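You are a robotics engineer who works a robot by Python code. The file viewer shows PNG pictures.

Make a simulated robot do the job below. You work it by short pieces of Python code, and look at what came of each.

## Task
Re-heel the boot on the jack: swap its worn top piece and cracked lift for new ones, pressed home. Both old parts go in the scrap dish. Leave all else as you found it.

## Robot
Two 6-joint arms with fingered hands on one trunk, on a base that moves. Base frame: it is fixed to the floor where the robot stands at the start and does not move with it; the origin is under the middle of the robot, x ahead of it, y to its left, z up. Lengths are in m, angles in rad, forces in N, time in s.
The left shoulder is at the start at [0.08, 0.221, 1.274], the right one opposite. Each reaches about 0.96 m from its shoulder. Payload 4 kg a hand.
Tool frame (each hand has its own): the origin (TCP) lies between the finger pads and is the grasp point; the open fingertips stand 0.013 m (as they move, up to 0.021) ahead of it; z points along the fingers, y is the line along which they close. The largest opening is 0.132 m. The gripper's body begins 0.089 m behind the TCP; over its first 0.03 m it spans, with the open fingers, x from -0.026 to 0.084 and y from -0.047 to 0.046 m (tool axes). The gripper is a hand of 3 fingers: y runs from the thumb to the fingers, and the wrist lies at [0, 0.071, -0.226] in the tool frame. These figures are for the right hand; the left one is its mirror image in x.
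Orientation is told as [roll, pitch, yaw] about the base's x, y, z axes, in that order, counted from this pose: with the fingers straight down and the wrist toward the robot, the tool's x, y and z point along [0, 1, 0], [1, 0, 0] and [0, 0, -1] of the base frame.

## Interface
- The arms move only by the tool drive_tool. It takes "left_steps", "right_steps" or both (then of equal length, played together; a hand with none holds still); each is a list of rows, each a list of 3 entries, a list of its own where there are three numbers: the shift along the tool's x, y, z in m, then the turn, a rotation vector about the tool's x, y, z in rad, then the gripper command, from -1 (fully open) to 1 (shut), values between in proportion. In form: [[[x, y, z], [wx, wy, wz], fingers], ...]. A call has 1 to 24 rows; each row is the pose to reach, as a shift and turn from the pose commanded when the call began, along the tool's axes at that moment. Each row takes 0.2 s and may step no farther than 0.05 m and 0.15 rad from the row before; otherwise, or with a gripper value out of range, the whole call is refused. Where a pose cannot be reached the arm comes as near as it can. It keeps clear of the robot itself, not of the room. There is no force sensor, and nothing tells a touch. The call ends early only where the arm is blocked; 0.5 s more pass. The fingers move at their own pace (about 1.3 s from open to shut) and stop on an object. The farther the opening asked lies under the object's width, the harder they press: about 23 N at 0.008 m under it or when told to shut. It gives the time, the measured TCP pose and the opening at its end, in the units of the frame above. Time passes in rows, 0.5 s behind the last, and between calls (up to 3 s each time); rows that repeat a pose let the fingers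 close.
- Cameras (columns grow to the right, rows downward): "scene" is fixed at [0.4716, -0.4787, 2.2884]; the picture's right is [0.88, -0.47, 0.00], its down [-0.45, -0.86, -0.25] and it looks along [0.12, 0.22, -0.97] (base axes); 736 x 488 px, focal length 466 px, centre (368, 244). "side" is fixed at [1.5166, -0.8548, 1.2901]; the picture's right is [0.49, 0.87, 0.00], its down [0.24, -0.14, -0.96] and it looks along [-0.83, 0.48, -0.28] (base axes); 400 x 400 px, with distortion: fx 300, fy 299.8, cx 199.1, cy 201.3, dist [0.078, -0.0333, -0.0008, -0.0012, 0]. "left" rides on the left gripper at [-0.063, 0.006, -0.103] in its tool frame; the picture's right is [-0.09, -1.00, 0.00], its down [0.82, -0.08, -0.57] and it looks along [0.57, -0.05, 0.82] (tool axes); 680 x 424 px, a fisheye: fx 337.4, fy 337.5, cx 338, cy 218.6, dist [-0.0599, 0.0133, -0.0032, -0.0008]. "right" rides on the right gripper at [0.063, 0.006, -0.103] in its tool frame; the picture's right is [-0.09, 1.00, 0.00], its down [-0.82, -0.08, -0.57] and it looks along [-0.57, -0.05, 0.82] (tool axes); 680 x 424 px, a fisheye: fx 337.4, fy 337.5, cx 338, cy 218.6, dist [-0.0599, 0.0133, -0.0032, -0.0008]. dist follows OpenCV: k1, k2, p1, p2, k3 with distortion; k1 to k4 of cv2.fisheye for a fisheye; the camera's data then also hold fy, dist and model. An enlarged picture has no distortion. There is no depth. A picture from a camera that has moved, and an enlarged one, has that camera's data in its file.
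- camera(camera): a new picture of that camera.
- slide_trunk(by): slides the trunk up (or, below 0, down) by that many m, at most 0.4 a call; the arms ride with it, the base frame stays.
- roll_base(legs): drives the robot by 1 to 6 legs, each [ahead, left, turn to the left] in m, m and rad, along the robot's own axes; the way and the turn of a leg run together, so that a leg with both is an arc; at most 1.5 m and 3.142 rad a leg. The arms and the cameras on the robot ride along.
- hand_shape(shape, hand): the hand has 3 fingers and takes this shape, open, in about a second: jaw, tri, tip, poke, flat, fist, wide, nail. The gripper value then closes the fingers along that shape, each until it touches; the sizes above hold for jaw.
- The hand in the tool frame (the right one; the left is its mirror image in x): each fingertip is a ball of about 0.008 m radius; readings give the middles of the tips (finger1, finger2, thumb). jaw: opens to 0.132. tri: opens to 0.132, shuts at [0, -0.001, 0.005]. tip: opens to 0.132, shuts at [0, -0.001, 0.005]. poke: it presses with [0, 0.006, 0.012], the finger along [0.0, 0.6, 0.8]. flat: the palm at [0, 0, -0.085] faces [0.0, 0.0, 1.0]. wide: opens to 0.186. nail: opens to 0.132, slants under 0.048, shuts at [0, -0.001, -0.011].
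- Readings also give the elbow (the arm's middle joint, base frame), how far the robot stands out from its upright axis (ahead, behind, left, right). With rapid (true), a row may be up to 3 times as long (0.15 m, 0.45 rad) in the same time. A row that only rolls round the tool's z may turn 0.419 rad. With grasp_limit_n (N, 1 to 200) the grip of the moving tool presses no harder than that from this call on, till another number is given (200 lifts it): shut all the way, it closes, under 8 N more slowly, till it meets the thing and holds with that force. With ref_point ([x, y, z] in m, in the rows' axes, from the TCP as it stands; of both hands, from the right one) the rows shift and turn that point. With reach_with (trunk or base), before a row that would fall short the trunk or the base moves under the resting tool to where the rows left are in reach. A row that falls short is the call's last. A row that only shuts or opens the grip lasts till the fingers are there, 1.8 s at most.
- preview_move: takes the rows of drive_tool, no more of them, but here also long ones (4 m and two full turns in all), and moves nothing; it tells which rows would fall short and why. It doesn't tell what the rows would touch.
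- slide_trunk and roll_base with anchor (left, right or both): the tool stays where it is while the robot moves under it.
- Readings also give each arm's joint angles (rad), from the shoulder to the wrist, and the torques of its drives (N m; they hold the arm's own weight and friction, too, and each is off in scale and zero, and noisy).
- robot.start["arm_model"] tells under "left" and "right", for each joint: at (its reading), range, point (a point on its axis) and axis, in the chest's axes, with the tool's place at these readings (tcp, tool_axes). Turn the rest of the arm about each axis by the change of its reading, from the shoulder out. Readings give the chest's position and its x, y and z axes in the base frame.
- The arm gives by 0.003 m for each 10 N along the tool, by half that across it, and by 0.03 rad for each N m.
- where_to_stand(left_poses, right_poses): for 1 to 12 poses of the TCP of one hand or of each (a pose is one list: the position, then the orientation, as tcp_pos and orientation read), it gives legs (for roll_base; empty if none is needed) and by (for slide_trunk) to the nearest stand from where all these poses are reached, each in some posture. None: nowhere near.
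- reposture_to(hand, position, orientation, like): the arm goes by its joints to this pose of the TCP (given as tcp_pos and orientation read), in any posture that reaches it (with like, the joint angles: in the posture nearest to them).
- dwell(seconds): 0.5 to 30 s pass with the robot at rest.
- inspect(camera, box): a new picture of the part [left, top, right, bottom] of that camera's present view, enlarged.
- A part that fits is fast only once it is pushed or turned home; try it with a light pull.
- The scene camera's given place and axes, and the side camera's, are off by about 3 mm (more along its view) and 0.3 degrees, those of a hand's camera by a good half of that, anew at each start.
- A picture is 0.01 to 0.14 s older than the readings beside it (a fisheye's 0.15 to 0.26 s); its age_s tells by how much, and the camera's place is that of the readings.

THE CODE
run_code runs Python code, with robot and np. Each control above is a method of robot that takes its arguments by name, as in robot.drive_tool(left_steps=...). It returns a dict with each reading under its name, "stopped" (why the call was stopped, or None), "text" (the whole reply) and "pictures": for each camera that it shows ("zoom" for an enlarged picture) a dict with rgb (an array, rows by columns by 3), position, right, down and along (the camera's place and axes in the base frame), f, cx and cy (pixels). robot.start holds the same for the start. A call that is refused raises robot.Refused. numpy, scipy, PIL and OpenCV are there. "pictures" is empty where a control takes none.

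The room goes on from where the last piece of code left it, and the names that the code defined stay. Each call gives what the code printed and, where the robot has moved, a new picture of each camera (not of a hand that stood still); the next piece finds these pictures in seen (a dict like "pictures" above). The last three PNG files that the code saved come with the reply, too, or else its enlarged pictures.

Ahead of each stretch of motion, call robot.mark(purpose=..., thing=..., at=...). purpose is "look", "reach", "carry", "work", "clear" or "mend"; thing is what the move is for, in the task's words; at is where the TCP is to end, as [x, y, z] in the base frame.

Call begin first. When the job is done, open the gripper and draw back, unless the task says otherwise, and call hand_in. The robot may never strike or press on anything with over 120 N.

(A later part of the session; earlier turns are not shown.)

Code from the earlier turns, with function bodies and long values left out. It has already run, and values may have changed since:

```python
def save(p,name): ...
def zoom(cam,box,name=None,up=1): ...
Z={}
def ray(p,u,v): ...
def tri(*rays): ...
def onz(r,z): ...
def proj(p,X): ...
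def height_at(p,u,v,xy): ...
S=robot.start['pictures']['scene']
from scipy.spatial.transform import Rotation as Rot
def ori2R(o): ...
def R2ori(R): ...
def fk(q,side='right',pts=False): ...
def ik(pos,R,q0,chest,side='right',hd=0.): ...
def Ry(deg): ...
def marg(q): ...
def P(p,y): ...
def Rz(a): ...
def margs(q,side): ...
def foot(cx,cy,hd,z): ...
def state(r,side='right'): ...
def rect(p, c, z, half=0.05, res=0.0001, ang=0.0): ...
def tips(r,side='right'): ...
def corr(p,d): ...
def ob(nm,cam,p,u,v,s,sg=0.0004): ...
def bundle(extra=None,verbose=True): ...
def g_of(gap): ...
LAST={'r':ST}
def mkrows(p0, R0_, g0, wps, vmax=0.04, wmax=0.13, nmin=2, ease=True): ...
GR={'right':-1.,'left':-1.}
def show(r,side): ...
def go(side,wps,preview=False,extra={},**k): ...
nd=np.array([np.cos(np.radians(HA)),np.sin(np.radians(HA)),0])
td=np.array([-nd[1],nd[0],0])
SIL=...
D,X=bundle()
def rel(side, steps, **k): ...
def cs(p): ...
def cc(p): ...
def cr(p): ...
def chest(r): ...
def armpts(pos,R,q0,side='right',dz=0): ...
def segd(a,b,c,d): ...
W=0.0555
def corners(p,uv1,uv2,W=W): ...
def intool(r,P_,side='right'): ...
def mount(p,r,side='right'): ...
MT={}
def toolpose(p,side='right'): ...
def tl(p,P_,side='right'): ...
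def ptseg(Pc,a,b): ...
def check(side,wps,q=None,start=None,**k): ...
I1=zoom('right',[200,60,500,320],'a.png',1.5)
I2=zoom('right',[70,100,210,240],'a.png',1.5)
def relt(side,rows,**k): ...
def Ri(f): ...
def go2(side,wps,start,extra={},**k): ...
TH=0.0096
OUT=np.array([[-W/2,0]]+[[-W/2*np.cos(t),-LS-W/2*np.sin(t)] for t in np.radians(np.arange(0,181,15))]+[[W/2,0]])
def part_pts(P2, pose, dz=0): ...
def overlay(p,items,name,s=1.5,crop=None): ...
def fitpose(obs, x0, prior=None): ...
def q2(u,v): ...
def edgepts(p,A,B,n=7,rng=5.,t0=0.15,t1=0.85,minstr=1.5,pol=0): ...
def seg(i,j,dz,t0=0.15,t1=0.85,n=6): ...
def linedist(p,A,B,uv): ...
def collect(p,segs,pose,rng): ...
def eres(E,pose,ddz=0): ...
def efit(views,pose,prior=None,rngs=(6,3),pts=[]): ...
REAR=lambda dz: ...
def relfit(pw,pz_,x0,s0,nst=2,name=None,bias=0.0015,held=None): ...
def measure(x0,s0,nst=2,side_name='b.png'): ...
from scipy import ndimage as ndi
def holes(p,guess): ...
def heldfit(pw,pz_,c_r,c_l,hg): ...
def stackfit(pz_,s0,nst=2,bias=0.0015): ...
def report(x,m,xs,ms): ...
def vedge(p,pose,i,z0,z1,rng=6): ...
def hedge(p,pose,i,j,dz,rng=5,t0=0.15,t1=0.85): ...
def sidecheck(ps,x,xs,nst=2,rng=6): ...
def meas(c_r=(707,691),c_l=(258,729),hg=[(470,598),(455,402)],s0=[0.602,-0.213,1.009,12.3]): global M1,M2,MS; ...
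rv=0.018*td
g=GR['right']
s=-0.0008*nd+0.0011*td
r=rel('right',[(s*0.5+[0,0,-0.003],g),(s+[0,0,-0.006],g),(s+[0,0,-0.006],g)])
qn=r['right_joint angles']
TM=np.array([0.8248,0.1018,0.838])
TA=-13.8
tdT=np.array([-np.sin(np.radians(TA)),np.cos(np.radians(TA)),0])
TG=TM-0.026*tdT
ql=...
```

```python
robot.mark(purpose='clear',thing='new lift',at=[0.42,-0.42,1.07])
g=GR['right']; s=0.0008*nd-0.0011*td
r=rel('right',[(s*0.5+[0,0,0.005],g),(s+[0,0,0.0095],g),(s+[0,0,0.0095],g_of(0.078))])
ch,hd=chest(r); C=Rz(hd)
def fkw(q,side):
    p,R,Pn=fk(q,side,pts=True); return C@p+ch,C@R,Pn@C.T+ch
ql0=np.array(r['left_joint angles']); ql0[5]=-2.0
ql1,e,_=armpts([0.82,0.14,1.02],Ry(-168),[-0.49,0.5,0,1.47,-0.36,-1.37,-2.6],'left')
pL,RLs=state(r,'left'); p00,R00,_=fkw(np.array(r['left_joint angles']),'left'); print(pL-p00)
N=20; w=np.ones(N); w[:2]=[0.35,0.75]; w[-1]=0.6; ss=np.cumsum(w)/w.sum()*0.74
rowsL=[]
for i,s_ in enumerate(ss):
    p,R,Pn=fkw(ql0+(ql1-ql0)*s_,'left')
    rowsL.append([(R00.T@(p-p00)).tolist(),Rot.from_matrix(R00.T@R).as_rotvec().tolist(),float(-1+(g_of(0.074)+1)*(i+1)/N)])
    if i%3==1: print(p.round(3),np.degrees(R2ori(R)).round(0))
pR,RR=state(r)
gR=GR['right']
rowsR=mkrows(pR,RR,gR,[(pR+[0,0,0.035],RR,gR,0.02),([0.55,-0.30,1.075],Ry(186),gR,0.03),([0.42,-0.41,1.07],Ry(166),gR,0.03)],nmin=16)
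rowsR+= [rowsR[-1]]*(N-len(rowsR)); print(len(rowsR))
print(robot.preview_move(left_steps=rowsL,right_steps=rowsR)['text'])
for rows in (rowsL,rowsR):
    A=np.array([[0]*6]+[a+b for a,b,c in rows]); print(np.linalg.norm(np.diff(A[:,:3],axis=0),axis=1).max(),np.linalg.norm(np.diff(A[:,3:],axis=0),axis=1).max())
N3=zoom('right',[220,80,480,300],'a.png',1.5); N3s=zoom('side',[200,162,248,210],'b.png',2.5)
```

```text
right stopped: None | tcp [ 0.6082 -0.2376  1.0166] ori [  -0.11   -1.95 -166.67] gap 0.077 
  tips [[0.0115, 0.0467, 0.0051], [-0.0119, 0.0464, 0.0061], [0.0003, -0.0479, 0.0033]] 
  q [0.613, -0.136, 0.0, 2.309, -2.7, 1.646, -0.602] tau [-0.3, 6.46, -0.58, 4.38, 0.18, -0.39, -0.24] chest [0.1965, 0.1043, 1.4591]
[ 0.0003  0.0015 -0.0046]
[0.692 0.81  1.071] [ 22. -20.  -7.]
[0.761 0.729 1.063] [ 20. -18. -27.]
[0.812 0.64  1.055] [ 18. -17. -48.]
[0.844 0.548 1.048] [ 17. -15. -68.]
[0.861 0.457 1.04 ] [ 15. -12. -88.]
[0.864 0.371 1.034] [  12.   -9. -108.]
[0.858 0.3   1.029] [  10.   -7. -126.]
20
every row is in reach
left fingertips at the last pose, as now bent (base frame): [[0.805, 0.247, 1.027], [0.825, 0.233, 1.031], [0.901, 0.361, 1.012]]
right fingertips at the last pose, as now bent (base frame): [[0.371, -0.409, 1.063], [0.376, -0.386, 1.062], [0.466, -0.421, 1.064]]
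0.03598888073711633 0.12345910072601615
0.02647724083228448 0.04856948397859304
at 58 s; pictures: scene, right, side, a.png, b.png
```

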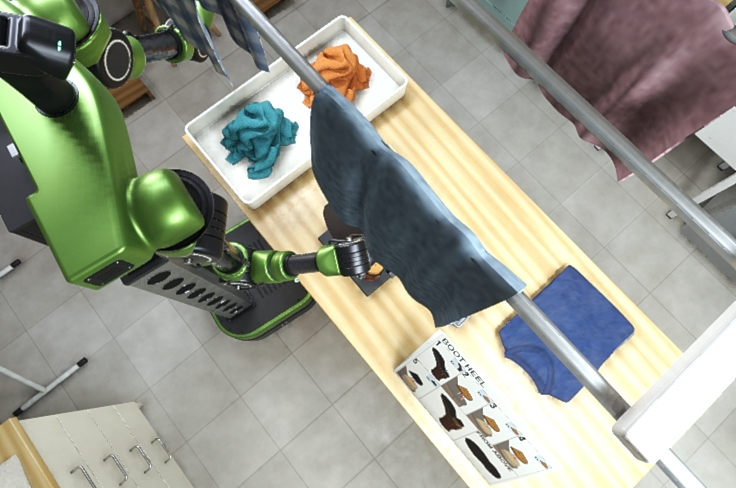

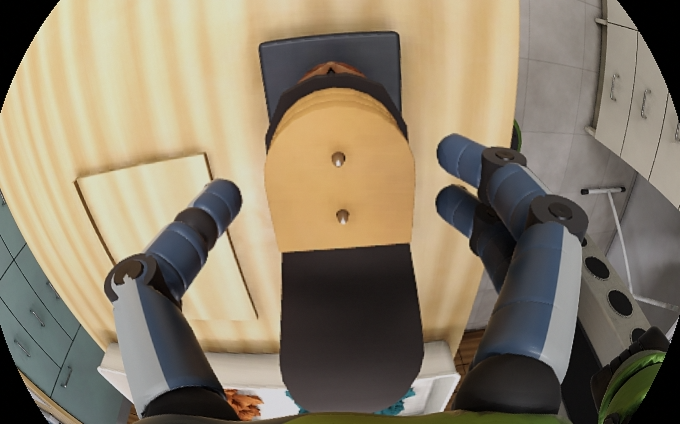

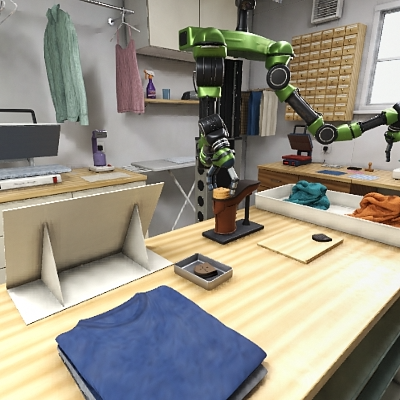

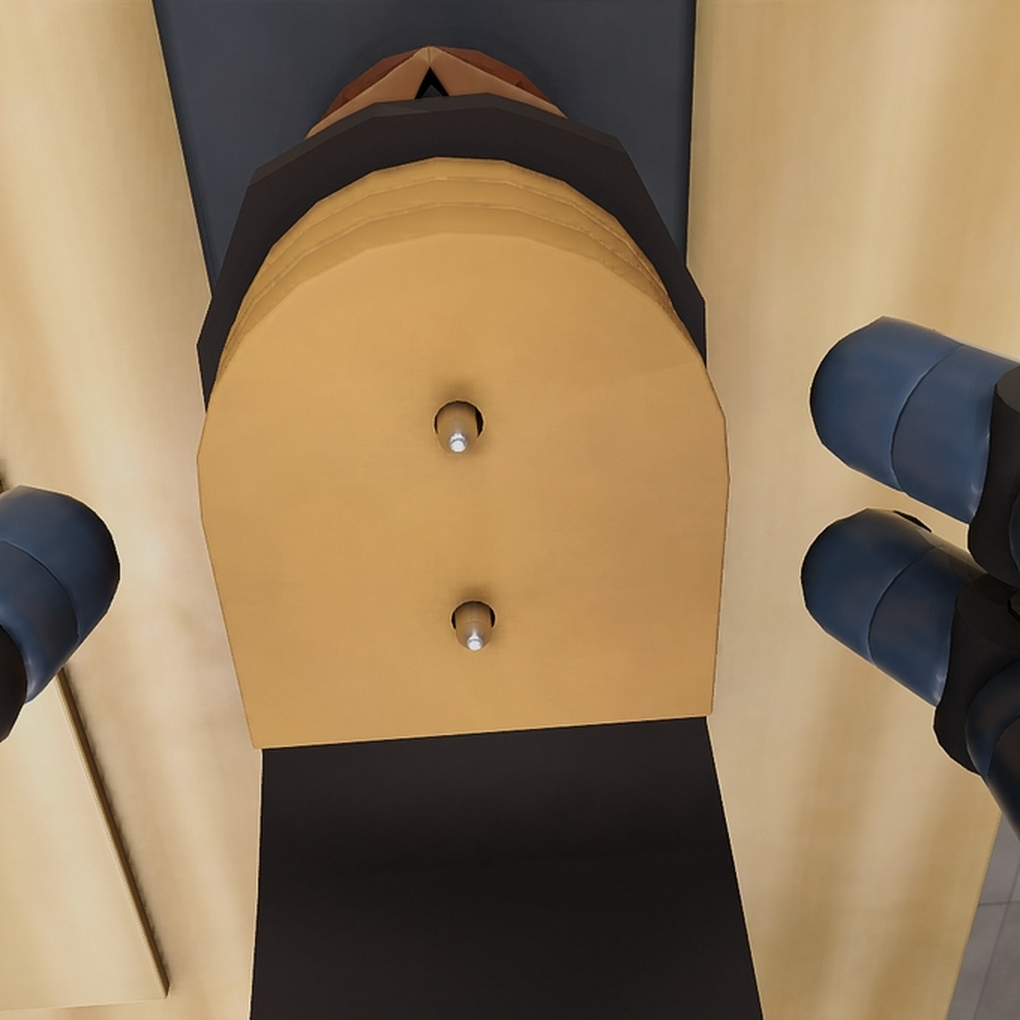

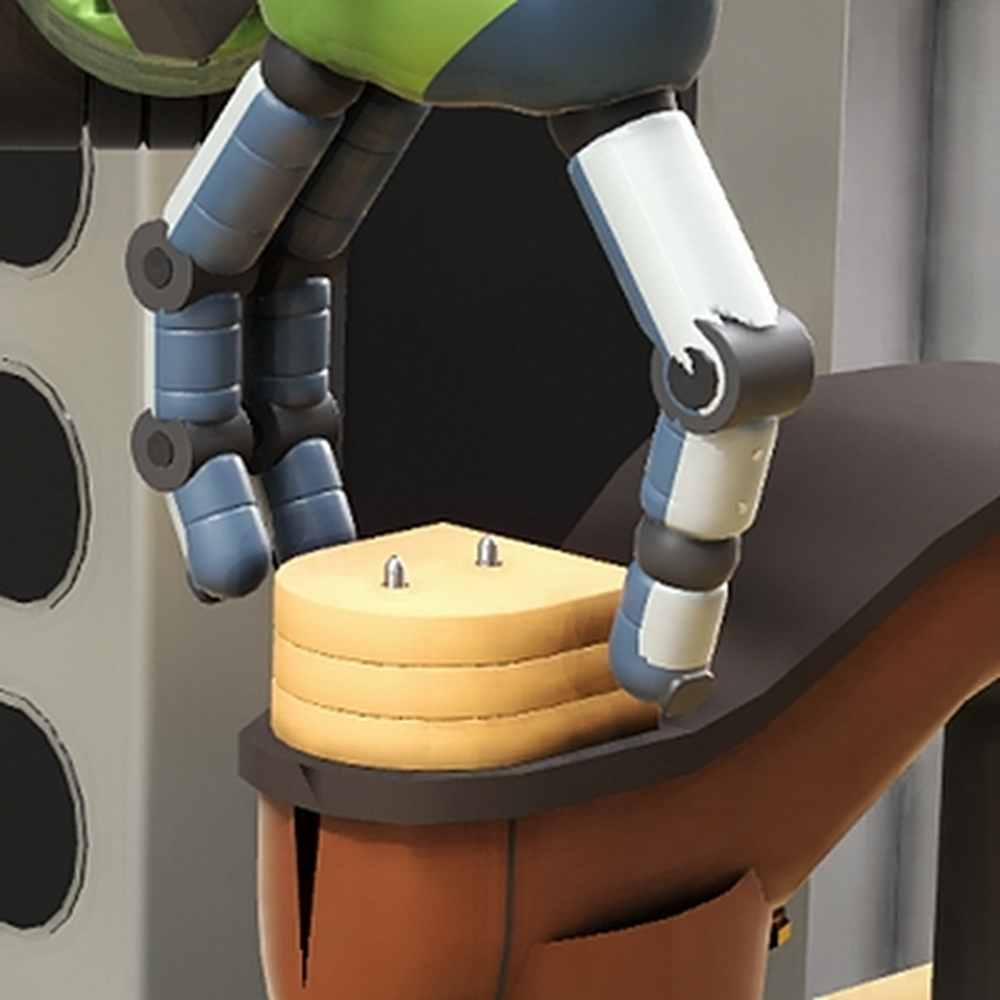

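```python
po=cs(zoom('side',[350,170,400,220])); im=po['rgb'].astype(int)
m=(im[...,0]-im[...,2]>90)&(im[...,0]-im[...,1]>55); m=ndi.binary_opening(m,iterations=6); lab,_=ndi.label(m); m=lab==np.argmax(np.bincount(lab[lab>0]))
v,u=np.nonzero(m); i=v.argmin(); top=height_at(po,u[i],v[i],onz(ray(S,335,72),0.93)[:2]); print(top)
if top[2]<0.985:
    robot.mark(purpose='reach',thing='new top piece',at=(TG+[0,0,0.005]).tolist())
    r=robot.drive_tool(left_steps=rowsL,right_steps=rowsR); LAST['r']=r; GR['left']=rowsL[-1][2]; show(r,'left'); show(r,'right')
    if r['stopped'] is None:
        gl=g_of(0.072); RTp=Ry(TA+180)
        wl=[([0.835,0.17,1.01],Ry(-162),gl),(TG+[0,0.012,0.09],Ry(-189),gl,0.035),(TG+[0,0,0.05],RTp,gl,0.03),(TG+[0,0,0.026],RTp,gl,0.02)]
        check('left',wl); go('left',wl,preview=True)
```

```text
[0.7941 0.3907 0.9643]
left stopped: None | tcp [0.8595 0.3012 1.0237] ori [   9.17   -7.1  -125.36] gap 0.0727 
  tips [[-0.0123, 0.0442, 0.0049], [0.0118, 0.0437, 0.0049], [0.0001, -0.0452, 0.0041]] 
  q [-0.168, 0.529, 0.0, 1.449, -0.415, -1.543, -2.128] tau [0.28, 18.19, 0.5, 3.92, 0.07, 0.12, 0.14] chest [0.1961, 0.103, 1.4588]
right stopped: None | tcp [ 0.4186 -0.4095  1.0695] ori [ -0.4    0.29 165.93] gap 0.078 
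  tips [[0.0121, 0.0476, 0.0064], [-0.0119, 0.0464, 0.0061], [0.0003, -0.0479, 0.0033]] 
  q [1.477, -0.054, 0.0, 2.403, -2.459, 1.923, -0.754] tau [-0.01, 6.43, -0.21, 4.07, 0.13, -0.29, -0.22] chest [0.1961, 0.103, 1.4588]
[0.857 0.287 1.024] [-0.2   0.53  0.    1.43 -0.43 -1.52 -2.16] 0.0 boot 0.33 elbow [0.47 0.31 1.16]
[0.852 0.263 1.023] [-0.25  0.53  0.    1.44 -0.45 -1.5  -2.24] 0.0 boot 0.313 elbow [0.47 0.29 1.15]
[0.848 0.238 1.021] [-0.31  0.52  0.    1.44 -0.46 -1.48 -2.31] 0.0 boot 0.297 elbow [0.47 0.28 1.15]
[0.844 0.215 1.018] [-0.35  0.52  0.    1.43 -0.45 -1.44 -2.38] 0.0 boot 0.282 elbow [0.46 0.27 1.15]
[0.839 0.192 1.014] [-0.39  0.51  0.    1.43 -0.44 -1.41 -2.45] 0.0 boot 0.268 elbow [0.46 0.26 1.15]
[0.835 0.169 1.01 ] [-0.43  0.5   0.    1.44 -0.41 -1.36 -2.53] 0.0 boot 0.255 elbow [0.45 0.26 1.15]
[0.83  0.145 0.997] [-0.46  0.48  0.    1.42 -0.36 -1.3  -2.61] 0.0 boot 0.241 elbow [0.45 0.25 1.15]
[0.824 0.121 0.975] [-0.49  0.47  0.    1.38 -0.3  -1.21 -2.69] 0.0 boot 0.224 elbow [0.44 0.25 1.14]
[0.82  0.1   0.948] [-0.51  0.46  0.    1.31 -0.24 -1.12 -2.77] 0.0 boot 0.206 elbow [0.44 0.25 1.14]
[0.819 0.086 0.922] [-0.53  0.47  0.    1.23 -0.19 -1.02 -2.84] 0.0 boot 0.191 elbow [0.44 0.24 1.14]
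[0.819 0.077 0.894] [-0.53  0.48  0.    1.13 -0.16 -0.93 -2.88] 0.0 boot 0.177 elbow [0.44 0.24 1.14]
[0.819 0.077 0.872] [-0.53  0.49  0.    1.05 -0.17 -0.86 -2.87] 0.0 boot 0.17 elbow [0.44 0.24 1.15]
[0.819 0.077 0.864] [-0.53  0.49  0.    1.02 -0.17 -0.83 -2.87] 0.0 boot 0.167 elbow [0.44 0.24 1.15]
13 every row is in reach
left fingertips at the last pose, as now bent (base frame): [[0.777, 0.099, 0.86], [0.771, 0.075, 0.86], [0.861, 0.065, 0.861]]
at 63 s; pictures: scene, right, left, side, 158_zoom.png
```

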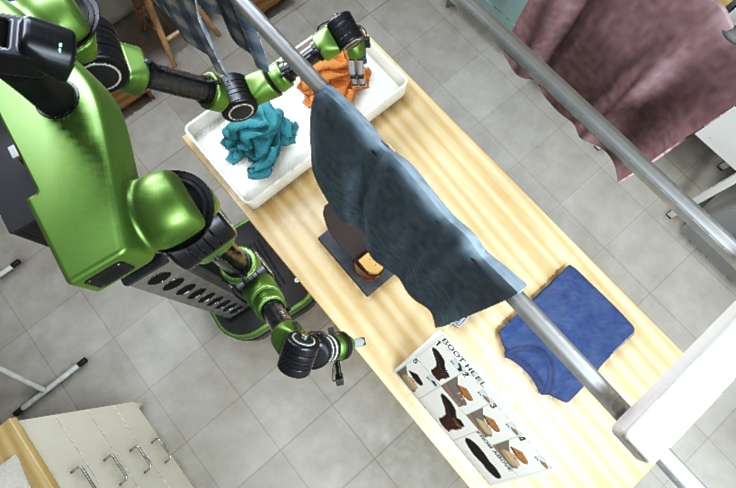

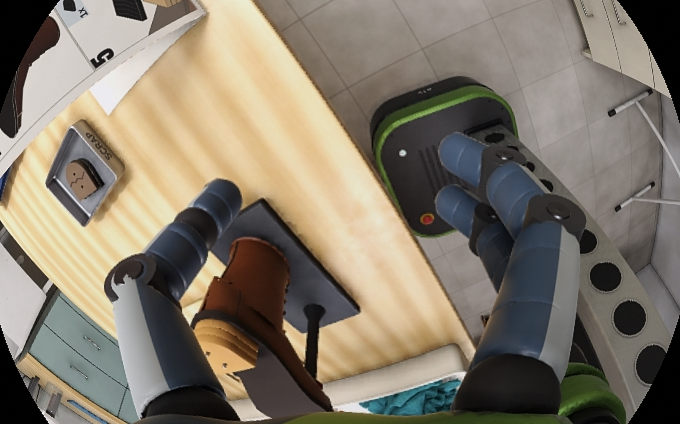

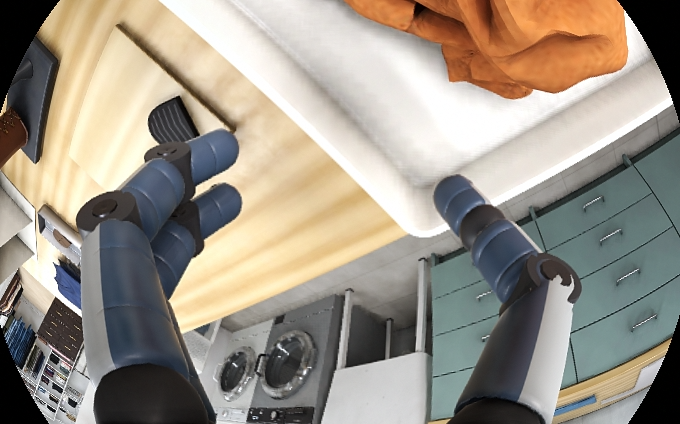

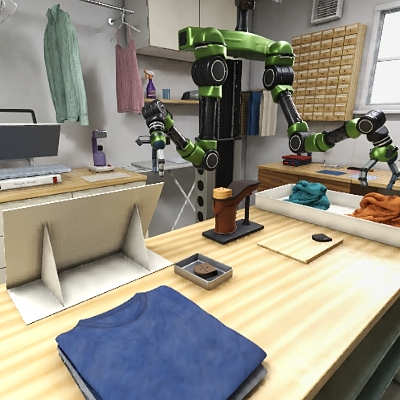

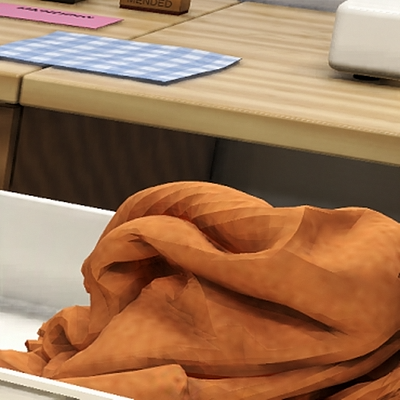

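```python
O0=zoom('left',[60,10,260,190],'c.png',1.5); RO0=LAST['r']
r=go('left',wl); RO1=r
O1=zoom('left',[190,60,490,320],'a.png',1.5)
O1s=zoom('side',[294,205,354,265],'b.png',2.5)
```

```text
left stopped: None | tcp [0.8169 0.0753 0.865 ] ori [  0.06   0.06 166.1 ] gap 0.0725 
  tips [[-0.0123, 0.0442, 0.0049], [0.0118, 0.0437, 0.0049], [-0.0008, -0.0451, 0.0043]] 
  q [-0.538, 0.48, 0.0, 1.051, -0.173, -0.846, -2.869] tau [0.48, 18.09, 0.48, 4.4, 0.28, 0.29, 0.14] chest [0.1958, 0.1019, 1.4585]
at 66 s; pictures: scene, left, side, c.png, a.png, b.png
```

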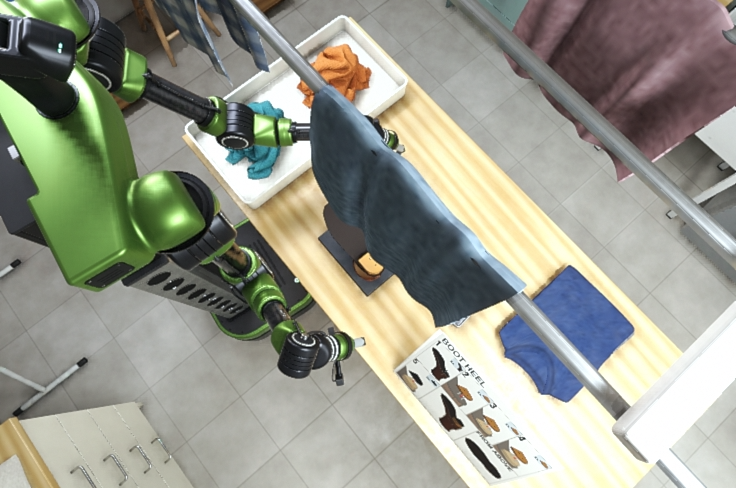

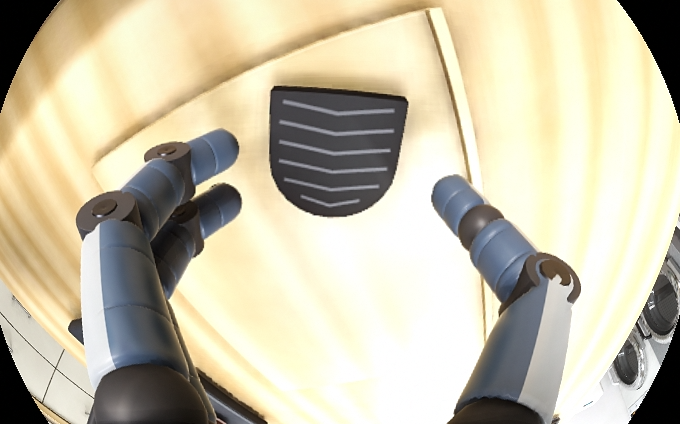

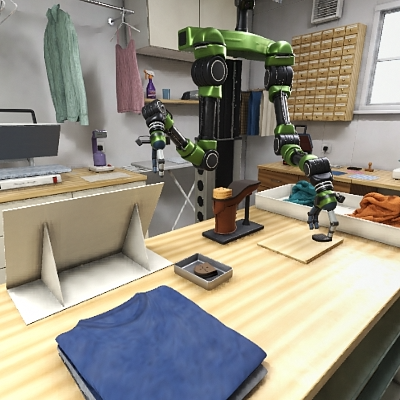

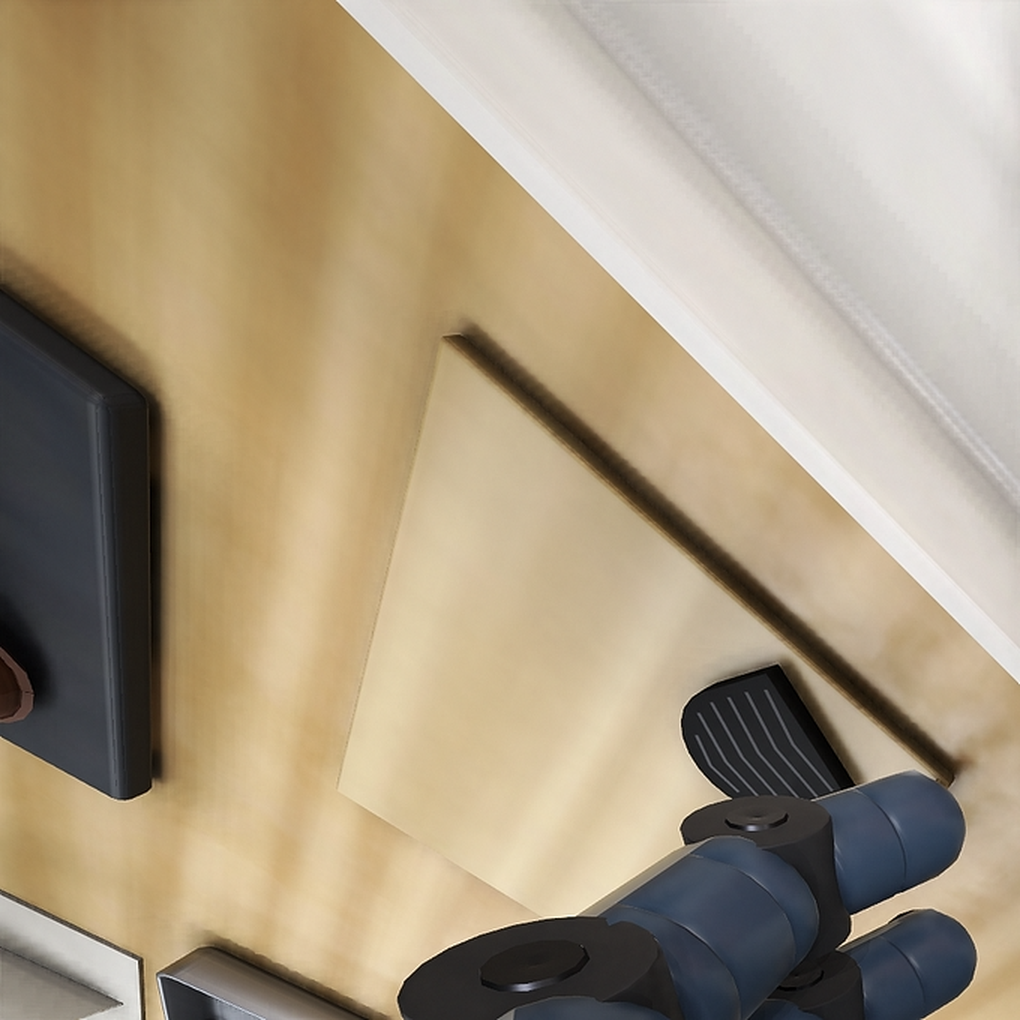

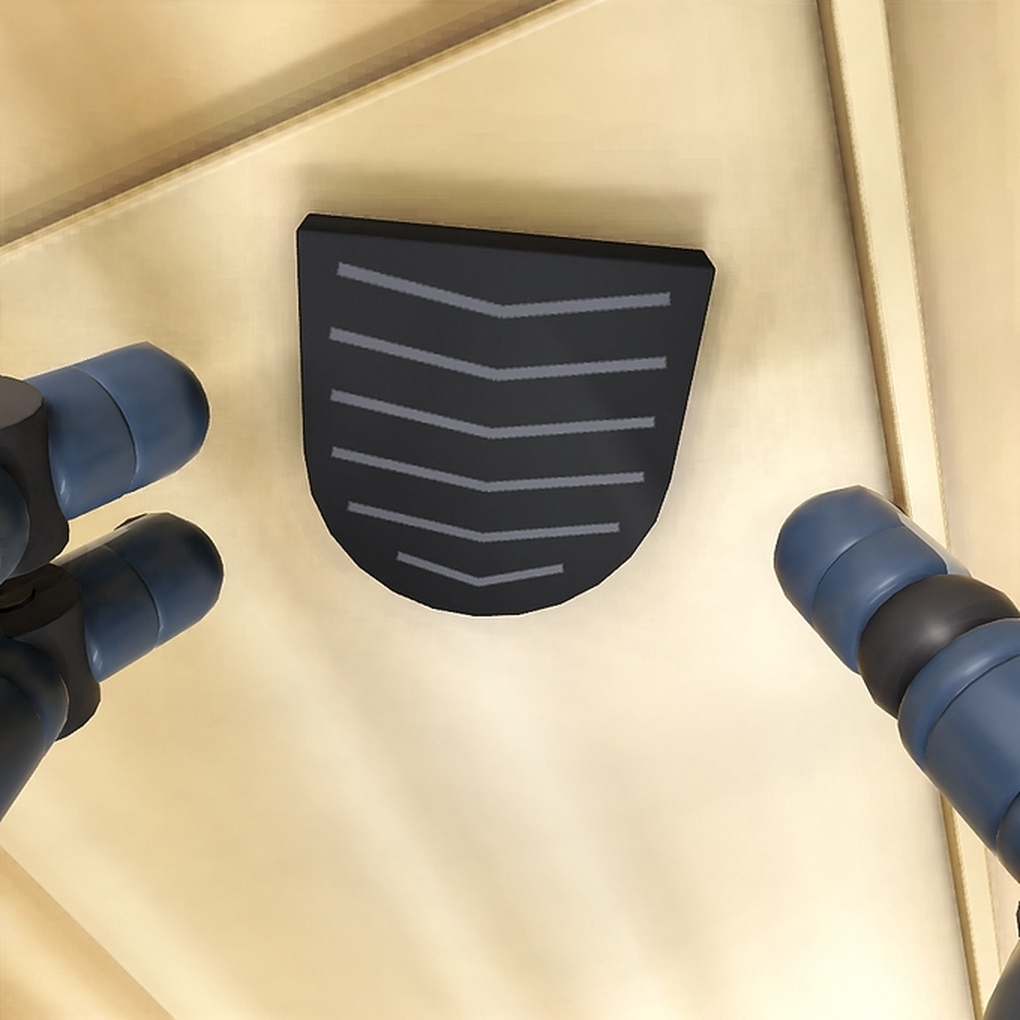

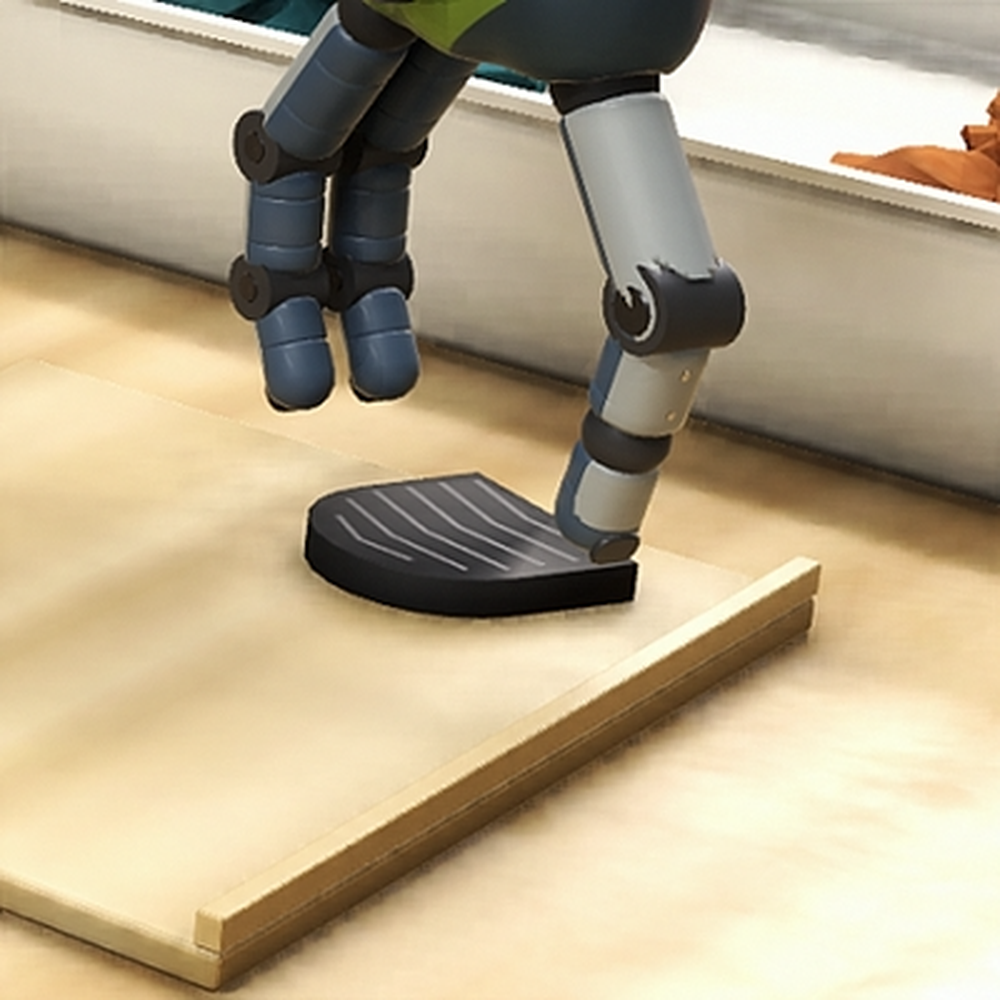

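```python
TO=tips(RO1,'left'); print(TO)
ob('t1','left',O1,297,231,1.5,0.0008); ob('t2','left',O1,715,268,1.5,0.0008); ob('t1','left',O0,769,672,1.5,0.0015); ob('bd','left',O0,339,790,1.5,0.002)
ob('t1','right',I2,284,717,1.5,0.001); ob('t2','right',I2,302,280,1.5,0.001); ob('t1','side',Z['sd_parts2'],523,217,2); ob('t2','side',Z['sd_parts2'],705,319,2)
ob('h1','right',I1,451,542,1.5,0.0008); ob('h2','right',I1,433,398,1.5,0.0008); ob('l1','right',I1,630,614,1.5,0.0008)
# silhouettes against the pose of the picture itself
B_=np.array([O1['right'],O1['down'],O1['along']]).T
MT['left']=(np.array([-0.063,0.006,-0.103]),MT['left'][1]); tO,RO=toolpose(O1,'left'); print(tO,state(RO1,'left')[0])
TOc=np.array(RO1['left_fingertips'])@RO.T+tO
SIL+=[('left',O1,u/1.5,v/1.5,TOc[0]) for u,v in [(210,412),(201,378),(178,355),(195,448)]]+[('left',O1,u/1.5,v/1.5,TOc[1]) for u,v in [(224,570),(215,542),(192,521),(210,604)]]+[('left',O1,u/1.5,v/1.5,TOc[2]) for u,v in [(774,555),(785,518),(815,494),(785,590)]]
SIL+=[('side',O1s,u/2.5,v/2.5,TO[1]) for u,v in [(334,378),(322,401),(300,410)]]+[('side',O1s,u/2.5,v/2.5,TO[0]) for u,v in [(419,368),(407,392),(385,400)]]
Dn,Xn=bundle(extra=lambda D,X:[(X['t1'][2]-X['t2'][2])/0.0002,(X['t1'][2]-X['h1'][2])/0.0003,(np.linalg.norm(X['t1']-X['t2'])-W)/0.0001,(np.linalg.norm(X['c1']-X['c2'])-W)/0.0001])
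```

```text
[[0.777  0.0979 0.86  ]
 [0.7716 0.0743 0.8601]
 [0.8609 0.0652 0.8607]]
[0.8166 0.0751 0.8664] [0.8169 0.0753 0.865 ]
cost 90.03226993129678 112
[-0.1 -0.1  0.3 -0.8 -0.3  2.  -0.3 -0.7  0.6  2.4 -1.   0.1  0.2  2.8
 -0.  -0.  -0.8 -0.1  0.2  0.2 -0.   0.6  0.4 -0.4  0.5 -0.6  0.1  0.6
  0.1 -0.4 -0.8 -0.9  0.1 -0.1 -0.3 -0.4  0.1  0.   0.4  0.2 -0.6 -0.3
 -0.3 -0.9  0.1 -0.2  0.5 -2.6 -0.4 -1.9 -0.  -2.8 -0.5 -1.  -0.8 -0.8
  1.  -0.6  0.4 -0.  -0.8  1.2  0.8 -0.3 -0.6  0.5 -0.4  0.8 -0.3 -0.5
 -0.   0.1 -0.1  0.3 -0.1  0.2 -0.3  0.4  0.1  0.6 -1.5  0.7  0.7  0.8
  0.5  0.7  0.5  0.3  0.7  1.   0.9  0.9  0.4 -0.1 -0.5  1.1  0.6 -0.1
  1.1  1.2  1.   0.5  0.8  0.9  1.1  0.9  0.7 -0.2 -0.5 -0.6 -0.5 -0.4
 -0.2  0.6  1.1  1.3  0.5  0.5  0.2  0.2  0.2  0.3  0.4 -0.4 -0.2 -0.2
 -0.1  0.1 -0.1  0.   0.3 -0.4  0.1  0.4  0.3 -0.3 -0.4  0.1  0.1 -0.8
  0.  -0.1]
scene [-0.0006  0.     -0.0003 -0.0001 -0.0022  0.0003]
side [ 0.0015  0.0019  0.0003 -0.0014 -0.001  -0.0006]
right [ 0.0014  0.002  -0.0043 -0.0015 -0.0045  0.0023]
left [ 0.0011  0.0016  0.0013 -0.0018  0.0022 -0.0006]
bd [ 0.728  -0.1594  0.8245]
c1 [ 0.5748 -0.2198  1.0264]
c2 [ 0.629  -0.2078  1.0263]
h1 [ 0.8426 -0.0272  0.8375]
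h2 [ 0.8649 -0.0178  0.8376]
l1 [ 0.8378 -0.0594  0.8375]
lip [ 0.9221 -0.1185  0.8357]
t1 [0.7966 0.1096 0.8373]
t2 [0.8505 0.0964 0.8373]
w [ 0.6185 -0.2557  1.0264]
at 66 s; pictures: none, as the robot has not moved
```

```python
D['left']=Dn['left']
def cl(p): return corr(p,D['left'])
o1=cl(O1); a,b=corners(o1,(297/1.5,231/1.5),(715/1.5,268/1.5))
TSIL=[seg(i,i+1,0) for i in range(1,13)]+[seg(0,1,0,0.05,0.95,10),seg(13,14,0,0.05,0.95,10),seg(14,0,-TH,0.05,0.95,16)]
xt,E,m=efit([(o1,TSIL)],np.r_[(a+b)/2,-13.8]); xt6,E,m6=efit([(o1,TSIL)],np.r_[xt,0,0]); print(xt,m*1e3,xt6,m6*1e3)
print('in tool',tl(O1,part_pts(np.array([[0,0],[0,-0.026],OUT[0],OUT[-1]]),xt),'left'))
rail=np.array([onz(ray(o1,u/1.5,v/1.5),0.836) for u,v in [(832,0),(985,1000)]]); rt=tl(O1,rail,'left'); print(rt, 'rail y at x=0',np.interp(0,rt[:,0],rt[:,1]))
```

```text
[  0.8231   0.1032   0.8385 -13.5073] 0.03357510994834263 [  0.823    0.1032   0.8391 -13.4883   0.0113  -0.0043] 0.019824107402659708
in tool [[-0.0289  0.0004  0.0278]
 [-0.0029  0.0003  0.0278]
 [-0.0288  0.0282  0.0278]
 [-0.029  -0.0273  0.0278]]
[[-0.0598 -0.0348  0.0303]
 [ 0.1333 -0.13    0.0305]] rail y at x=0 -0.06428781878197037
at 66 s; pictures: none, as the robot has not moved
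```

```python
robot.mark(purpose='reach',thing='new top piece',at=[0.817,0.078,0.843])
rv=[-0.015,0,0]; 
r=relt('left',[([-0.002,0,0.007],rv,g_of(0.070)),([-0.003,0,0.015],rv,g_of(0.067)),([-0.003,0,0.0205],rv,g_of(0.066)),([-0.003,0,0.0235],rv,g_of(0.066)),([-0.003,0,0.0235],rv,g_of(0.066)),([-0.003,0,0.0235],rv,g_of(0.044))])
P1=zoom('left',[200,60,480,300],'a.png',1.5); RP1=r
P1s=zoom('side',[300,218,344,262],'b.png',2.5)
```

```text
left stopped: None | tcp [0.8188 0.0795 0.8423] ori [ -0.11  -0.52 166.1 ] gap 0.0511 
  tips [[-0.0119, 0.0336, 0.0055], [0.0121, 0.0337, 0.0045], [-0.0002, -0.0324, 0.0032]] 
  q [-0.531, 0.506, 0.0, 0.944, -0.18, -0.777, -2.861] tau [0.38, 16.99, 0.48, 2.98, 0.3, 0.19, 0.12] chest [0.1954, 0.102, 1.4586]
at 69 s; pictures: scene, left, side, a.png, b.png
```

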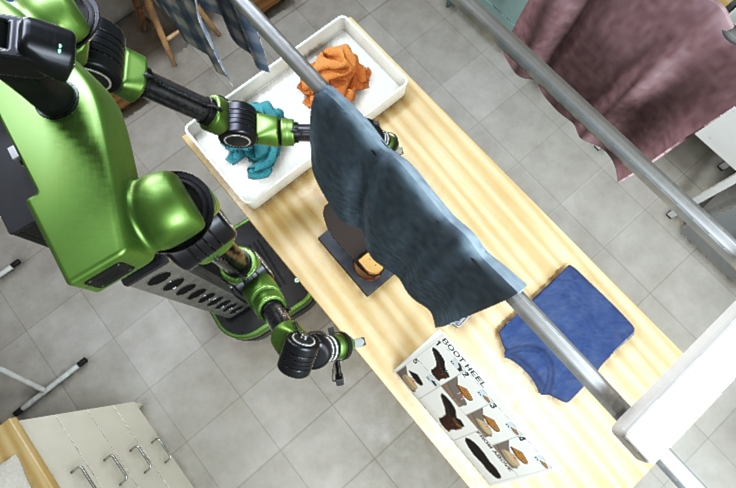

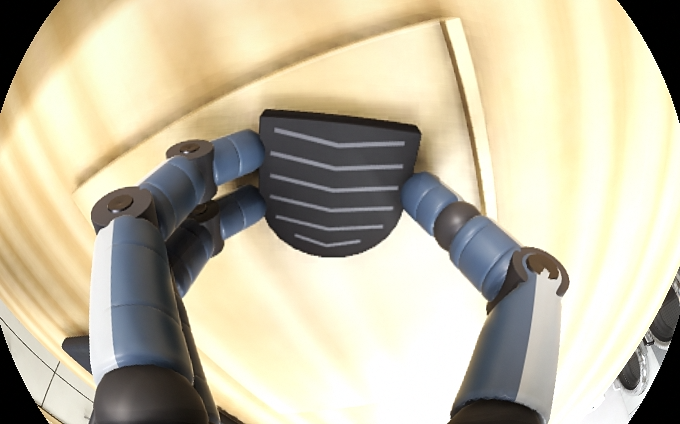

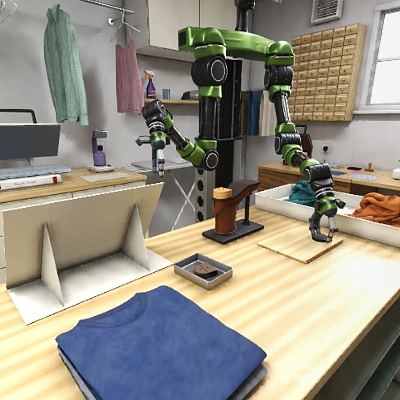

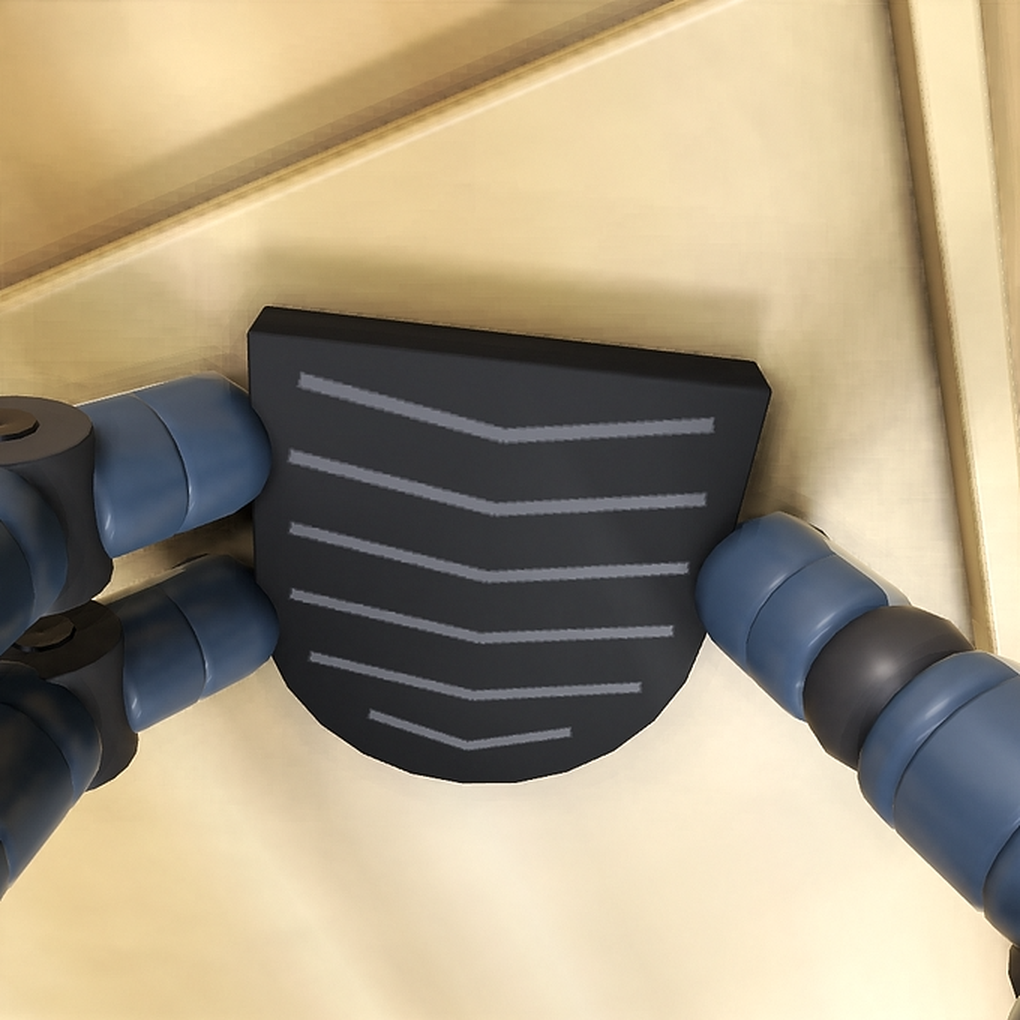

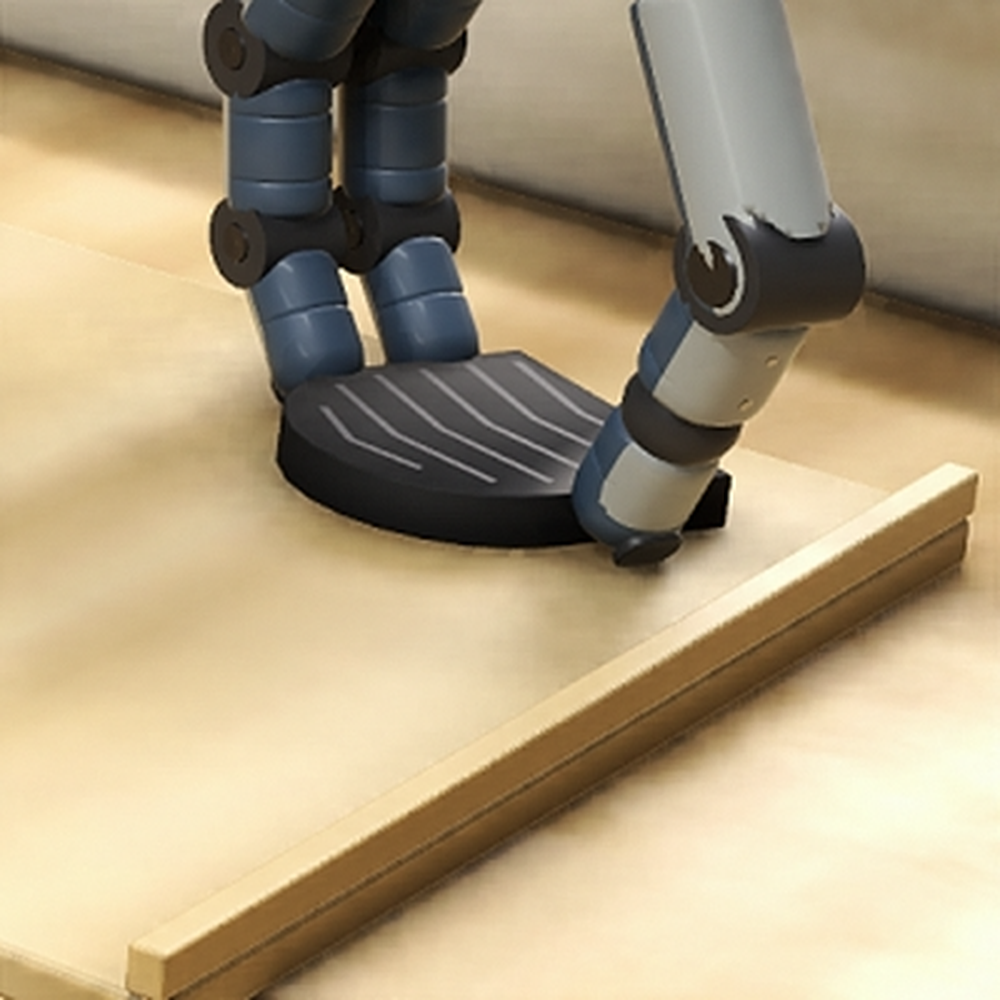

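```python
TS=[seg(i,i+1,0) for i in range(4,12)]+[seg(0,1,0,0.03,0.18,5),seg(13,14,0,0.5,0.95,8),seg(14,0,-TH,0.05,0.95,16)]
p1=cl(P1); a,b=corners(p1,(248/1.5,332/1.5),(771/1.5,389/1.5))
xp,E,m=efit([(p1,TS)],np.r_[(a+b)/2,np.degrees(np.arctan2(*(b-a)[[1,0]]))]); xp6,E,m6=efit([(p1,TS)],np.r_[xp,0,0]); print(xp,m*1e3,xp6,m6*1e3)
tP,RP=toolpose(P1,'left'); midL=tl(P1,xp[:3],'left'); print(midL,tP)
dA=12.3-xp[3]
def Rl(f): return Rz(np.radians(dA*f))@RP
PTl=np.array([0.6022,-0.2135,1.0385])-Rl(1)@midL; print(PTl,np.degrees(R2ori(Rl(1))))
g=GR['left']
wl=[(tP+[0,0,0.035],RP,g,0.018),([0.80,0.02,0.96],Rl(0.2),g),([0.745,-0.09,1.048],Rl(0.55),g),([0.66,-0.20,1.066],Rl(0.92),g),(PTl+[0,0,0.014],Rl(1),g,0.03),(PTl,Rl(1),g,0.012)]
st=((tP+state(RP1,'left')[0])/2,RP)
check('left',wl,start=st); go('left',wl,preview=True)
```

```text
[  0.8252   0.1038   0.8383 -14.7841] 0.01568520536695548 [  0.8251   0.1039   0.8389 -14.7542   0.0091  -0.0011] 0.012995003743869363
[-0.0246 -0.0004  0.0043] [0.8191 0.08   0.8426]
[ 0.6076 -0.2376  1.0427] [  -0.0504   -0.5043 -166.6131]
[0.819 0.08  0.85 ] [-0.53  0.51  0.    0.95 -0.17 -0.79 -2.87] 0.0 boot 0.166 elbow [0.45 0.24 1.15]
[0.819 0.08  0.867] [-0.53  0.49  0.    1.03 -0.16 -0.85 -2.88] 0.0 boot 0.171 elbow [0.44 0.24 1.15]
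[0.818 0.077 0.89 ] [-0.53  0.49  0.    1.1  -0.16 -0.92 -2.88] 0.0 boot 0.176 elbow [0.44 0.24 1.15]
[0.812 0.055 0.921] [-0.58  0.5   0.    1.18 -0.21 -1.02 -2.81] 0.0 boot 0.172 elbow [0.44 0.23 1.15]
[0.802 0.027 0.953] [-0.63  0.52  0.    1.23 -0.27 -1.12 -2.72] 0.0 boot 0.169 elbow [0.44 0.21 1.15]
[0.793 0.001 0.98 ] [-0.68  0.55  0.    1.26 -0.32 -1.2  -2.64] 0.0 boot 0.171 elbow [0.44 0.2  1.16]
[ 0.78  -0.026  1.006] [-0.74  0.59  0.    1.28 -0.37 -1.28 -2.57] 0.0 boot 0.177 elbow [0.44 0.18 1.17]
[ 0.766 -0.054  1.03 ] [-0.8   0.62  0.    1.29 -0.42 -1.36 -2.5 ] 0.0 boot 0.183 elbow [0.44 0.17 1.18]
[ 0.749 -0.083  1.046] [-0.86  0.66  0.    1.27 -0.46 -1.42 -2.42] 0.0 boot 0.185 elbow [0.44 0.15 1.19]
[ 0.731 -0.112  1.054] [-0.92  0.7   0.    1.22 -0.52 -1.46 -2.32] 0.0 boot 0.185 elbow [0.44 0.13 1.2 ]
[ 0.708 -0.145  1.06 ] [-0.98  0.74  0.    1.16 -0.57 -1.5  -2.22] 0.0 boot 0.188 elbow [0.43 0.11 1.21]
[ 0.683 -0.176  1.064] [-1.05  0.79  0.    1.09 -0.61 -1.54 -2.11] 0.0 boot 0.194 elbow [0.42 0.09 1.22]
[ 0.659 -0.201  1.066] [-1.1   0.82  0.    1.03 -0.63 -1.57 -2.03] 0.0 boot 0.202 elbow [0.41 0.07 1.23]
[ 0.631 -0.222  1.064] [-1.16  0.84  0.    0.99 -0.65 -1.6  -1.95] 0.0 boot 0.21 elbow [0.4  0.06 1.24]
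[ 0.609 -0.237  1.058] [-1.2   0.85  0.    0.95 -0.67 -1.61 -1.9 ] 0.0 boot 0.215 elbow [0.39 0.05 1.24]
[ 0.608 -0.238  1.049] [-1.2   0.85  0.    0.93 -0.67 -1.59 -1.88] 0.0 boot 0.212 elbow [0.39 0.05 1.24]
[ 0.608 -0.238  1.043] [-1.2   0.85  0.    0.92 -0.67 -1.58 -1.87] 0.0 boot 0.209 elbow [0.39 0.05 1.24]
17 every row is in reach
left fingertips at the last pose, as now bent (base frame): [[0.57, -0.234, 1.038], [0.576, -0.257, 1.038], [0.637, -0.23, 1.039]]
at 69 s; pictures: scene, side
```

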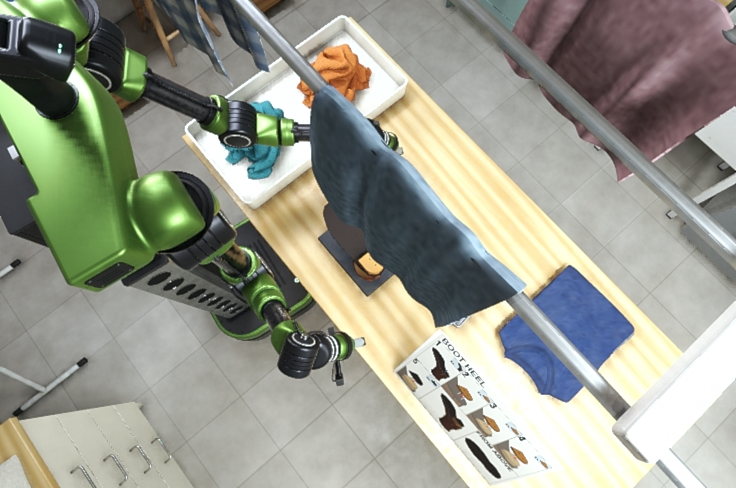

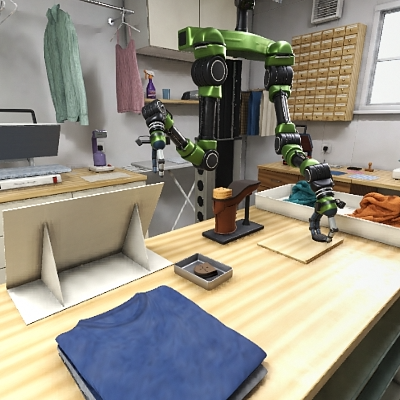

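```python
Q0=zoom('right',[175,300,285,410],'c.png',1.5); Q0s=zoom('side',[200,162,248,210])
short=0.0012*nd+0.0015*td
wl[-2]=(PTl+short*1.6+[0,0,0.014],Rl(1),g,0.03); wl[-1]=(PTl+short,Rl(1),g,0.012)
robot.mark(purpose='carry',thing='new top piece',at=(PTl+[0,0,-0.012]).tolist())
r=go2('left',wl,st); RQ1=r
Q1=zoom('left',[200,60,480,300],'a.png',1.5); Q1s=zoom('side',[200,162,248,210],'b.png',2.5)
```

```text
left stopped: None | tcp [ 0.6071 -0.237   1.0424] ori [  -0.17   -0.4  -166.9 ] gap 0.044 
  tips [[-0.0122, 0.0302, 0.005], [0.0116, 0.0307, 0.0051], [0.0002, -0.0314, 0.0036]] 
  q [-1.204, 0.841, 0.0, 0.935, -0.67, -1.59, -1.876] tau [0.68, 23.82, 0.53, 3.6, -0.1, 0.1, 0.1] chest [0.1965, 0.1, 1.4576]
at 73 s; pictures: scene, left, side, c.png, a.png, b.png
```

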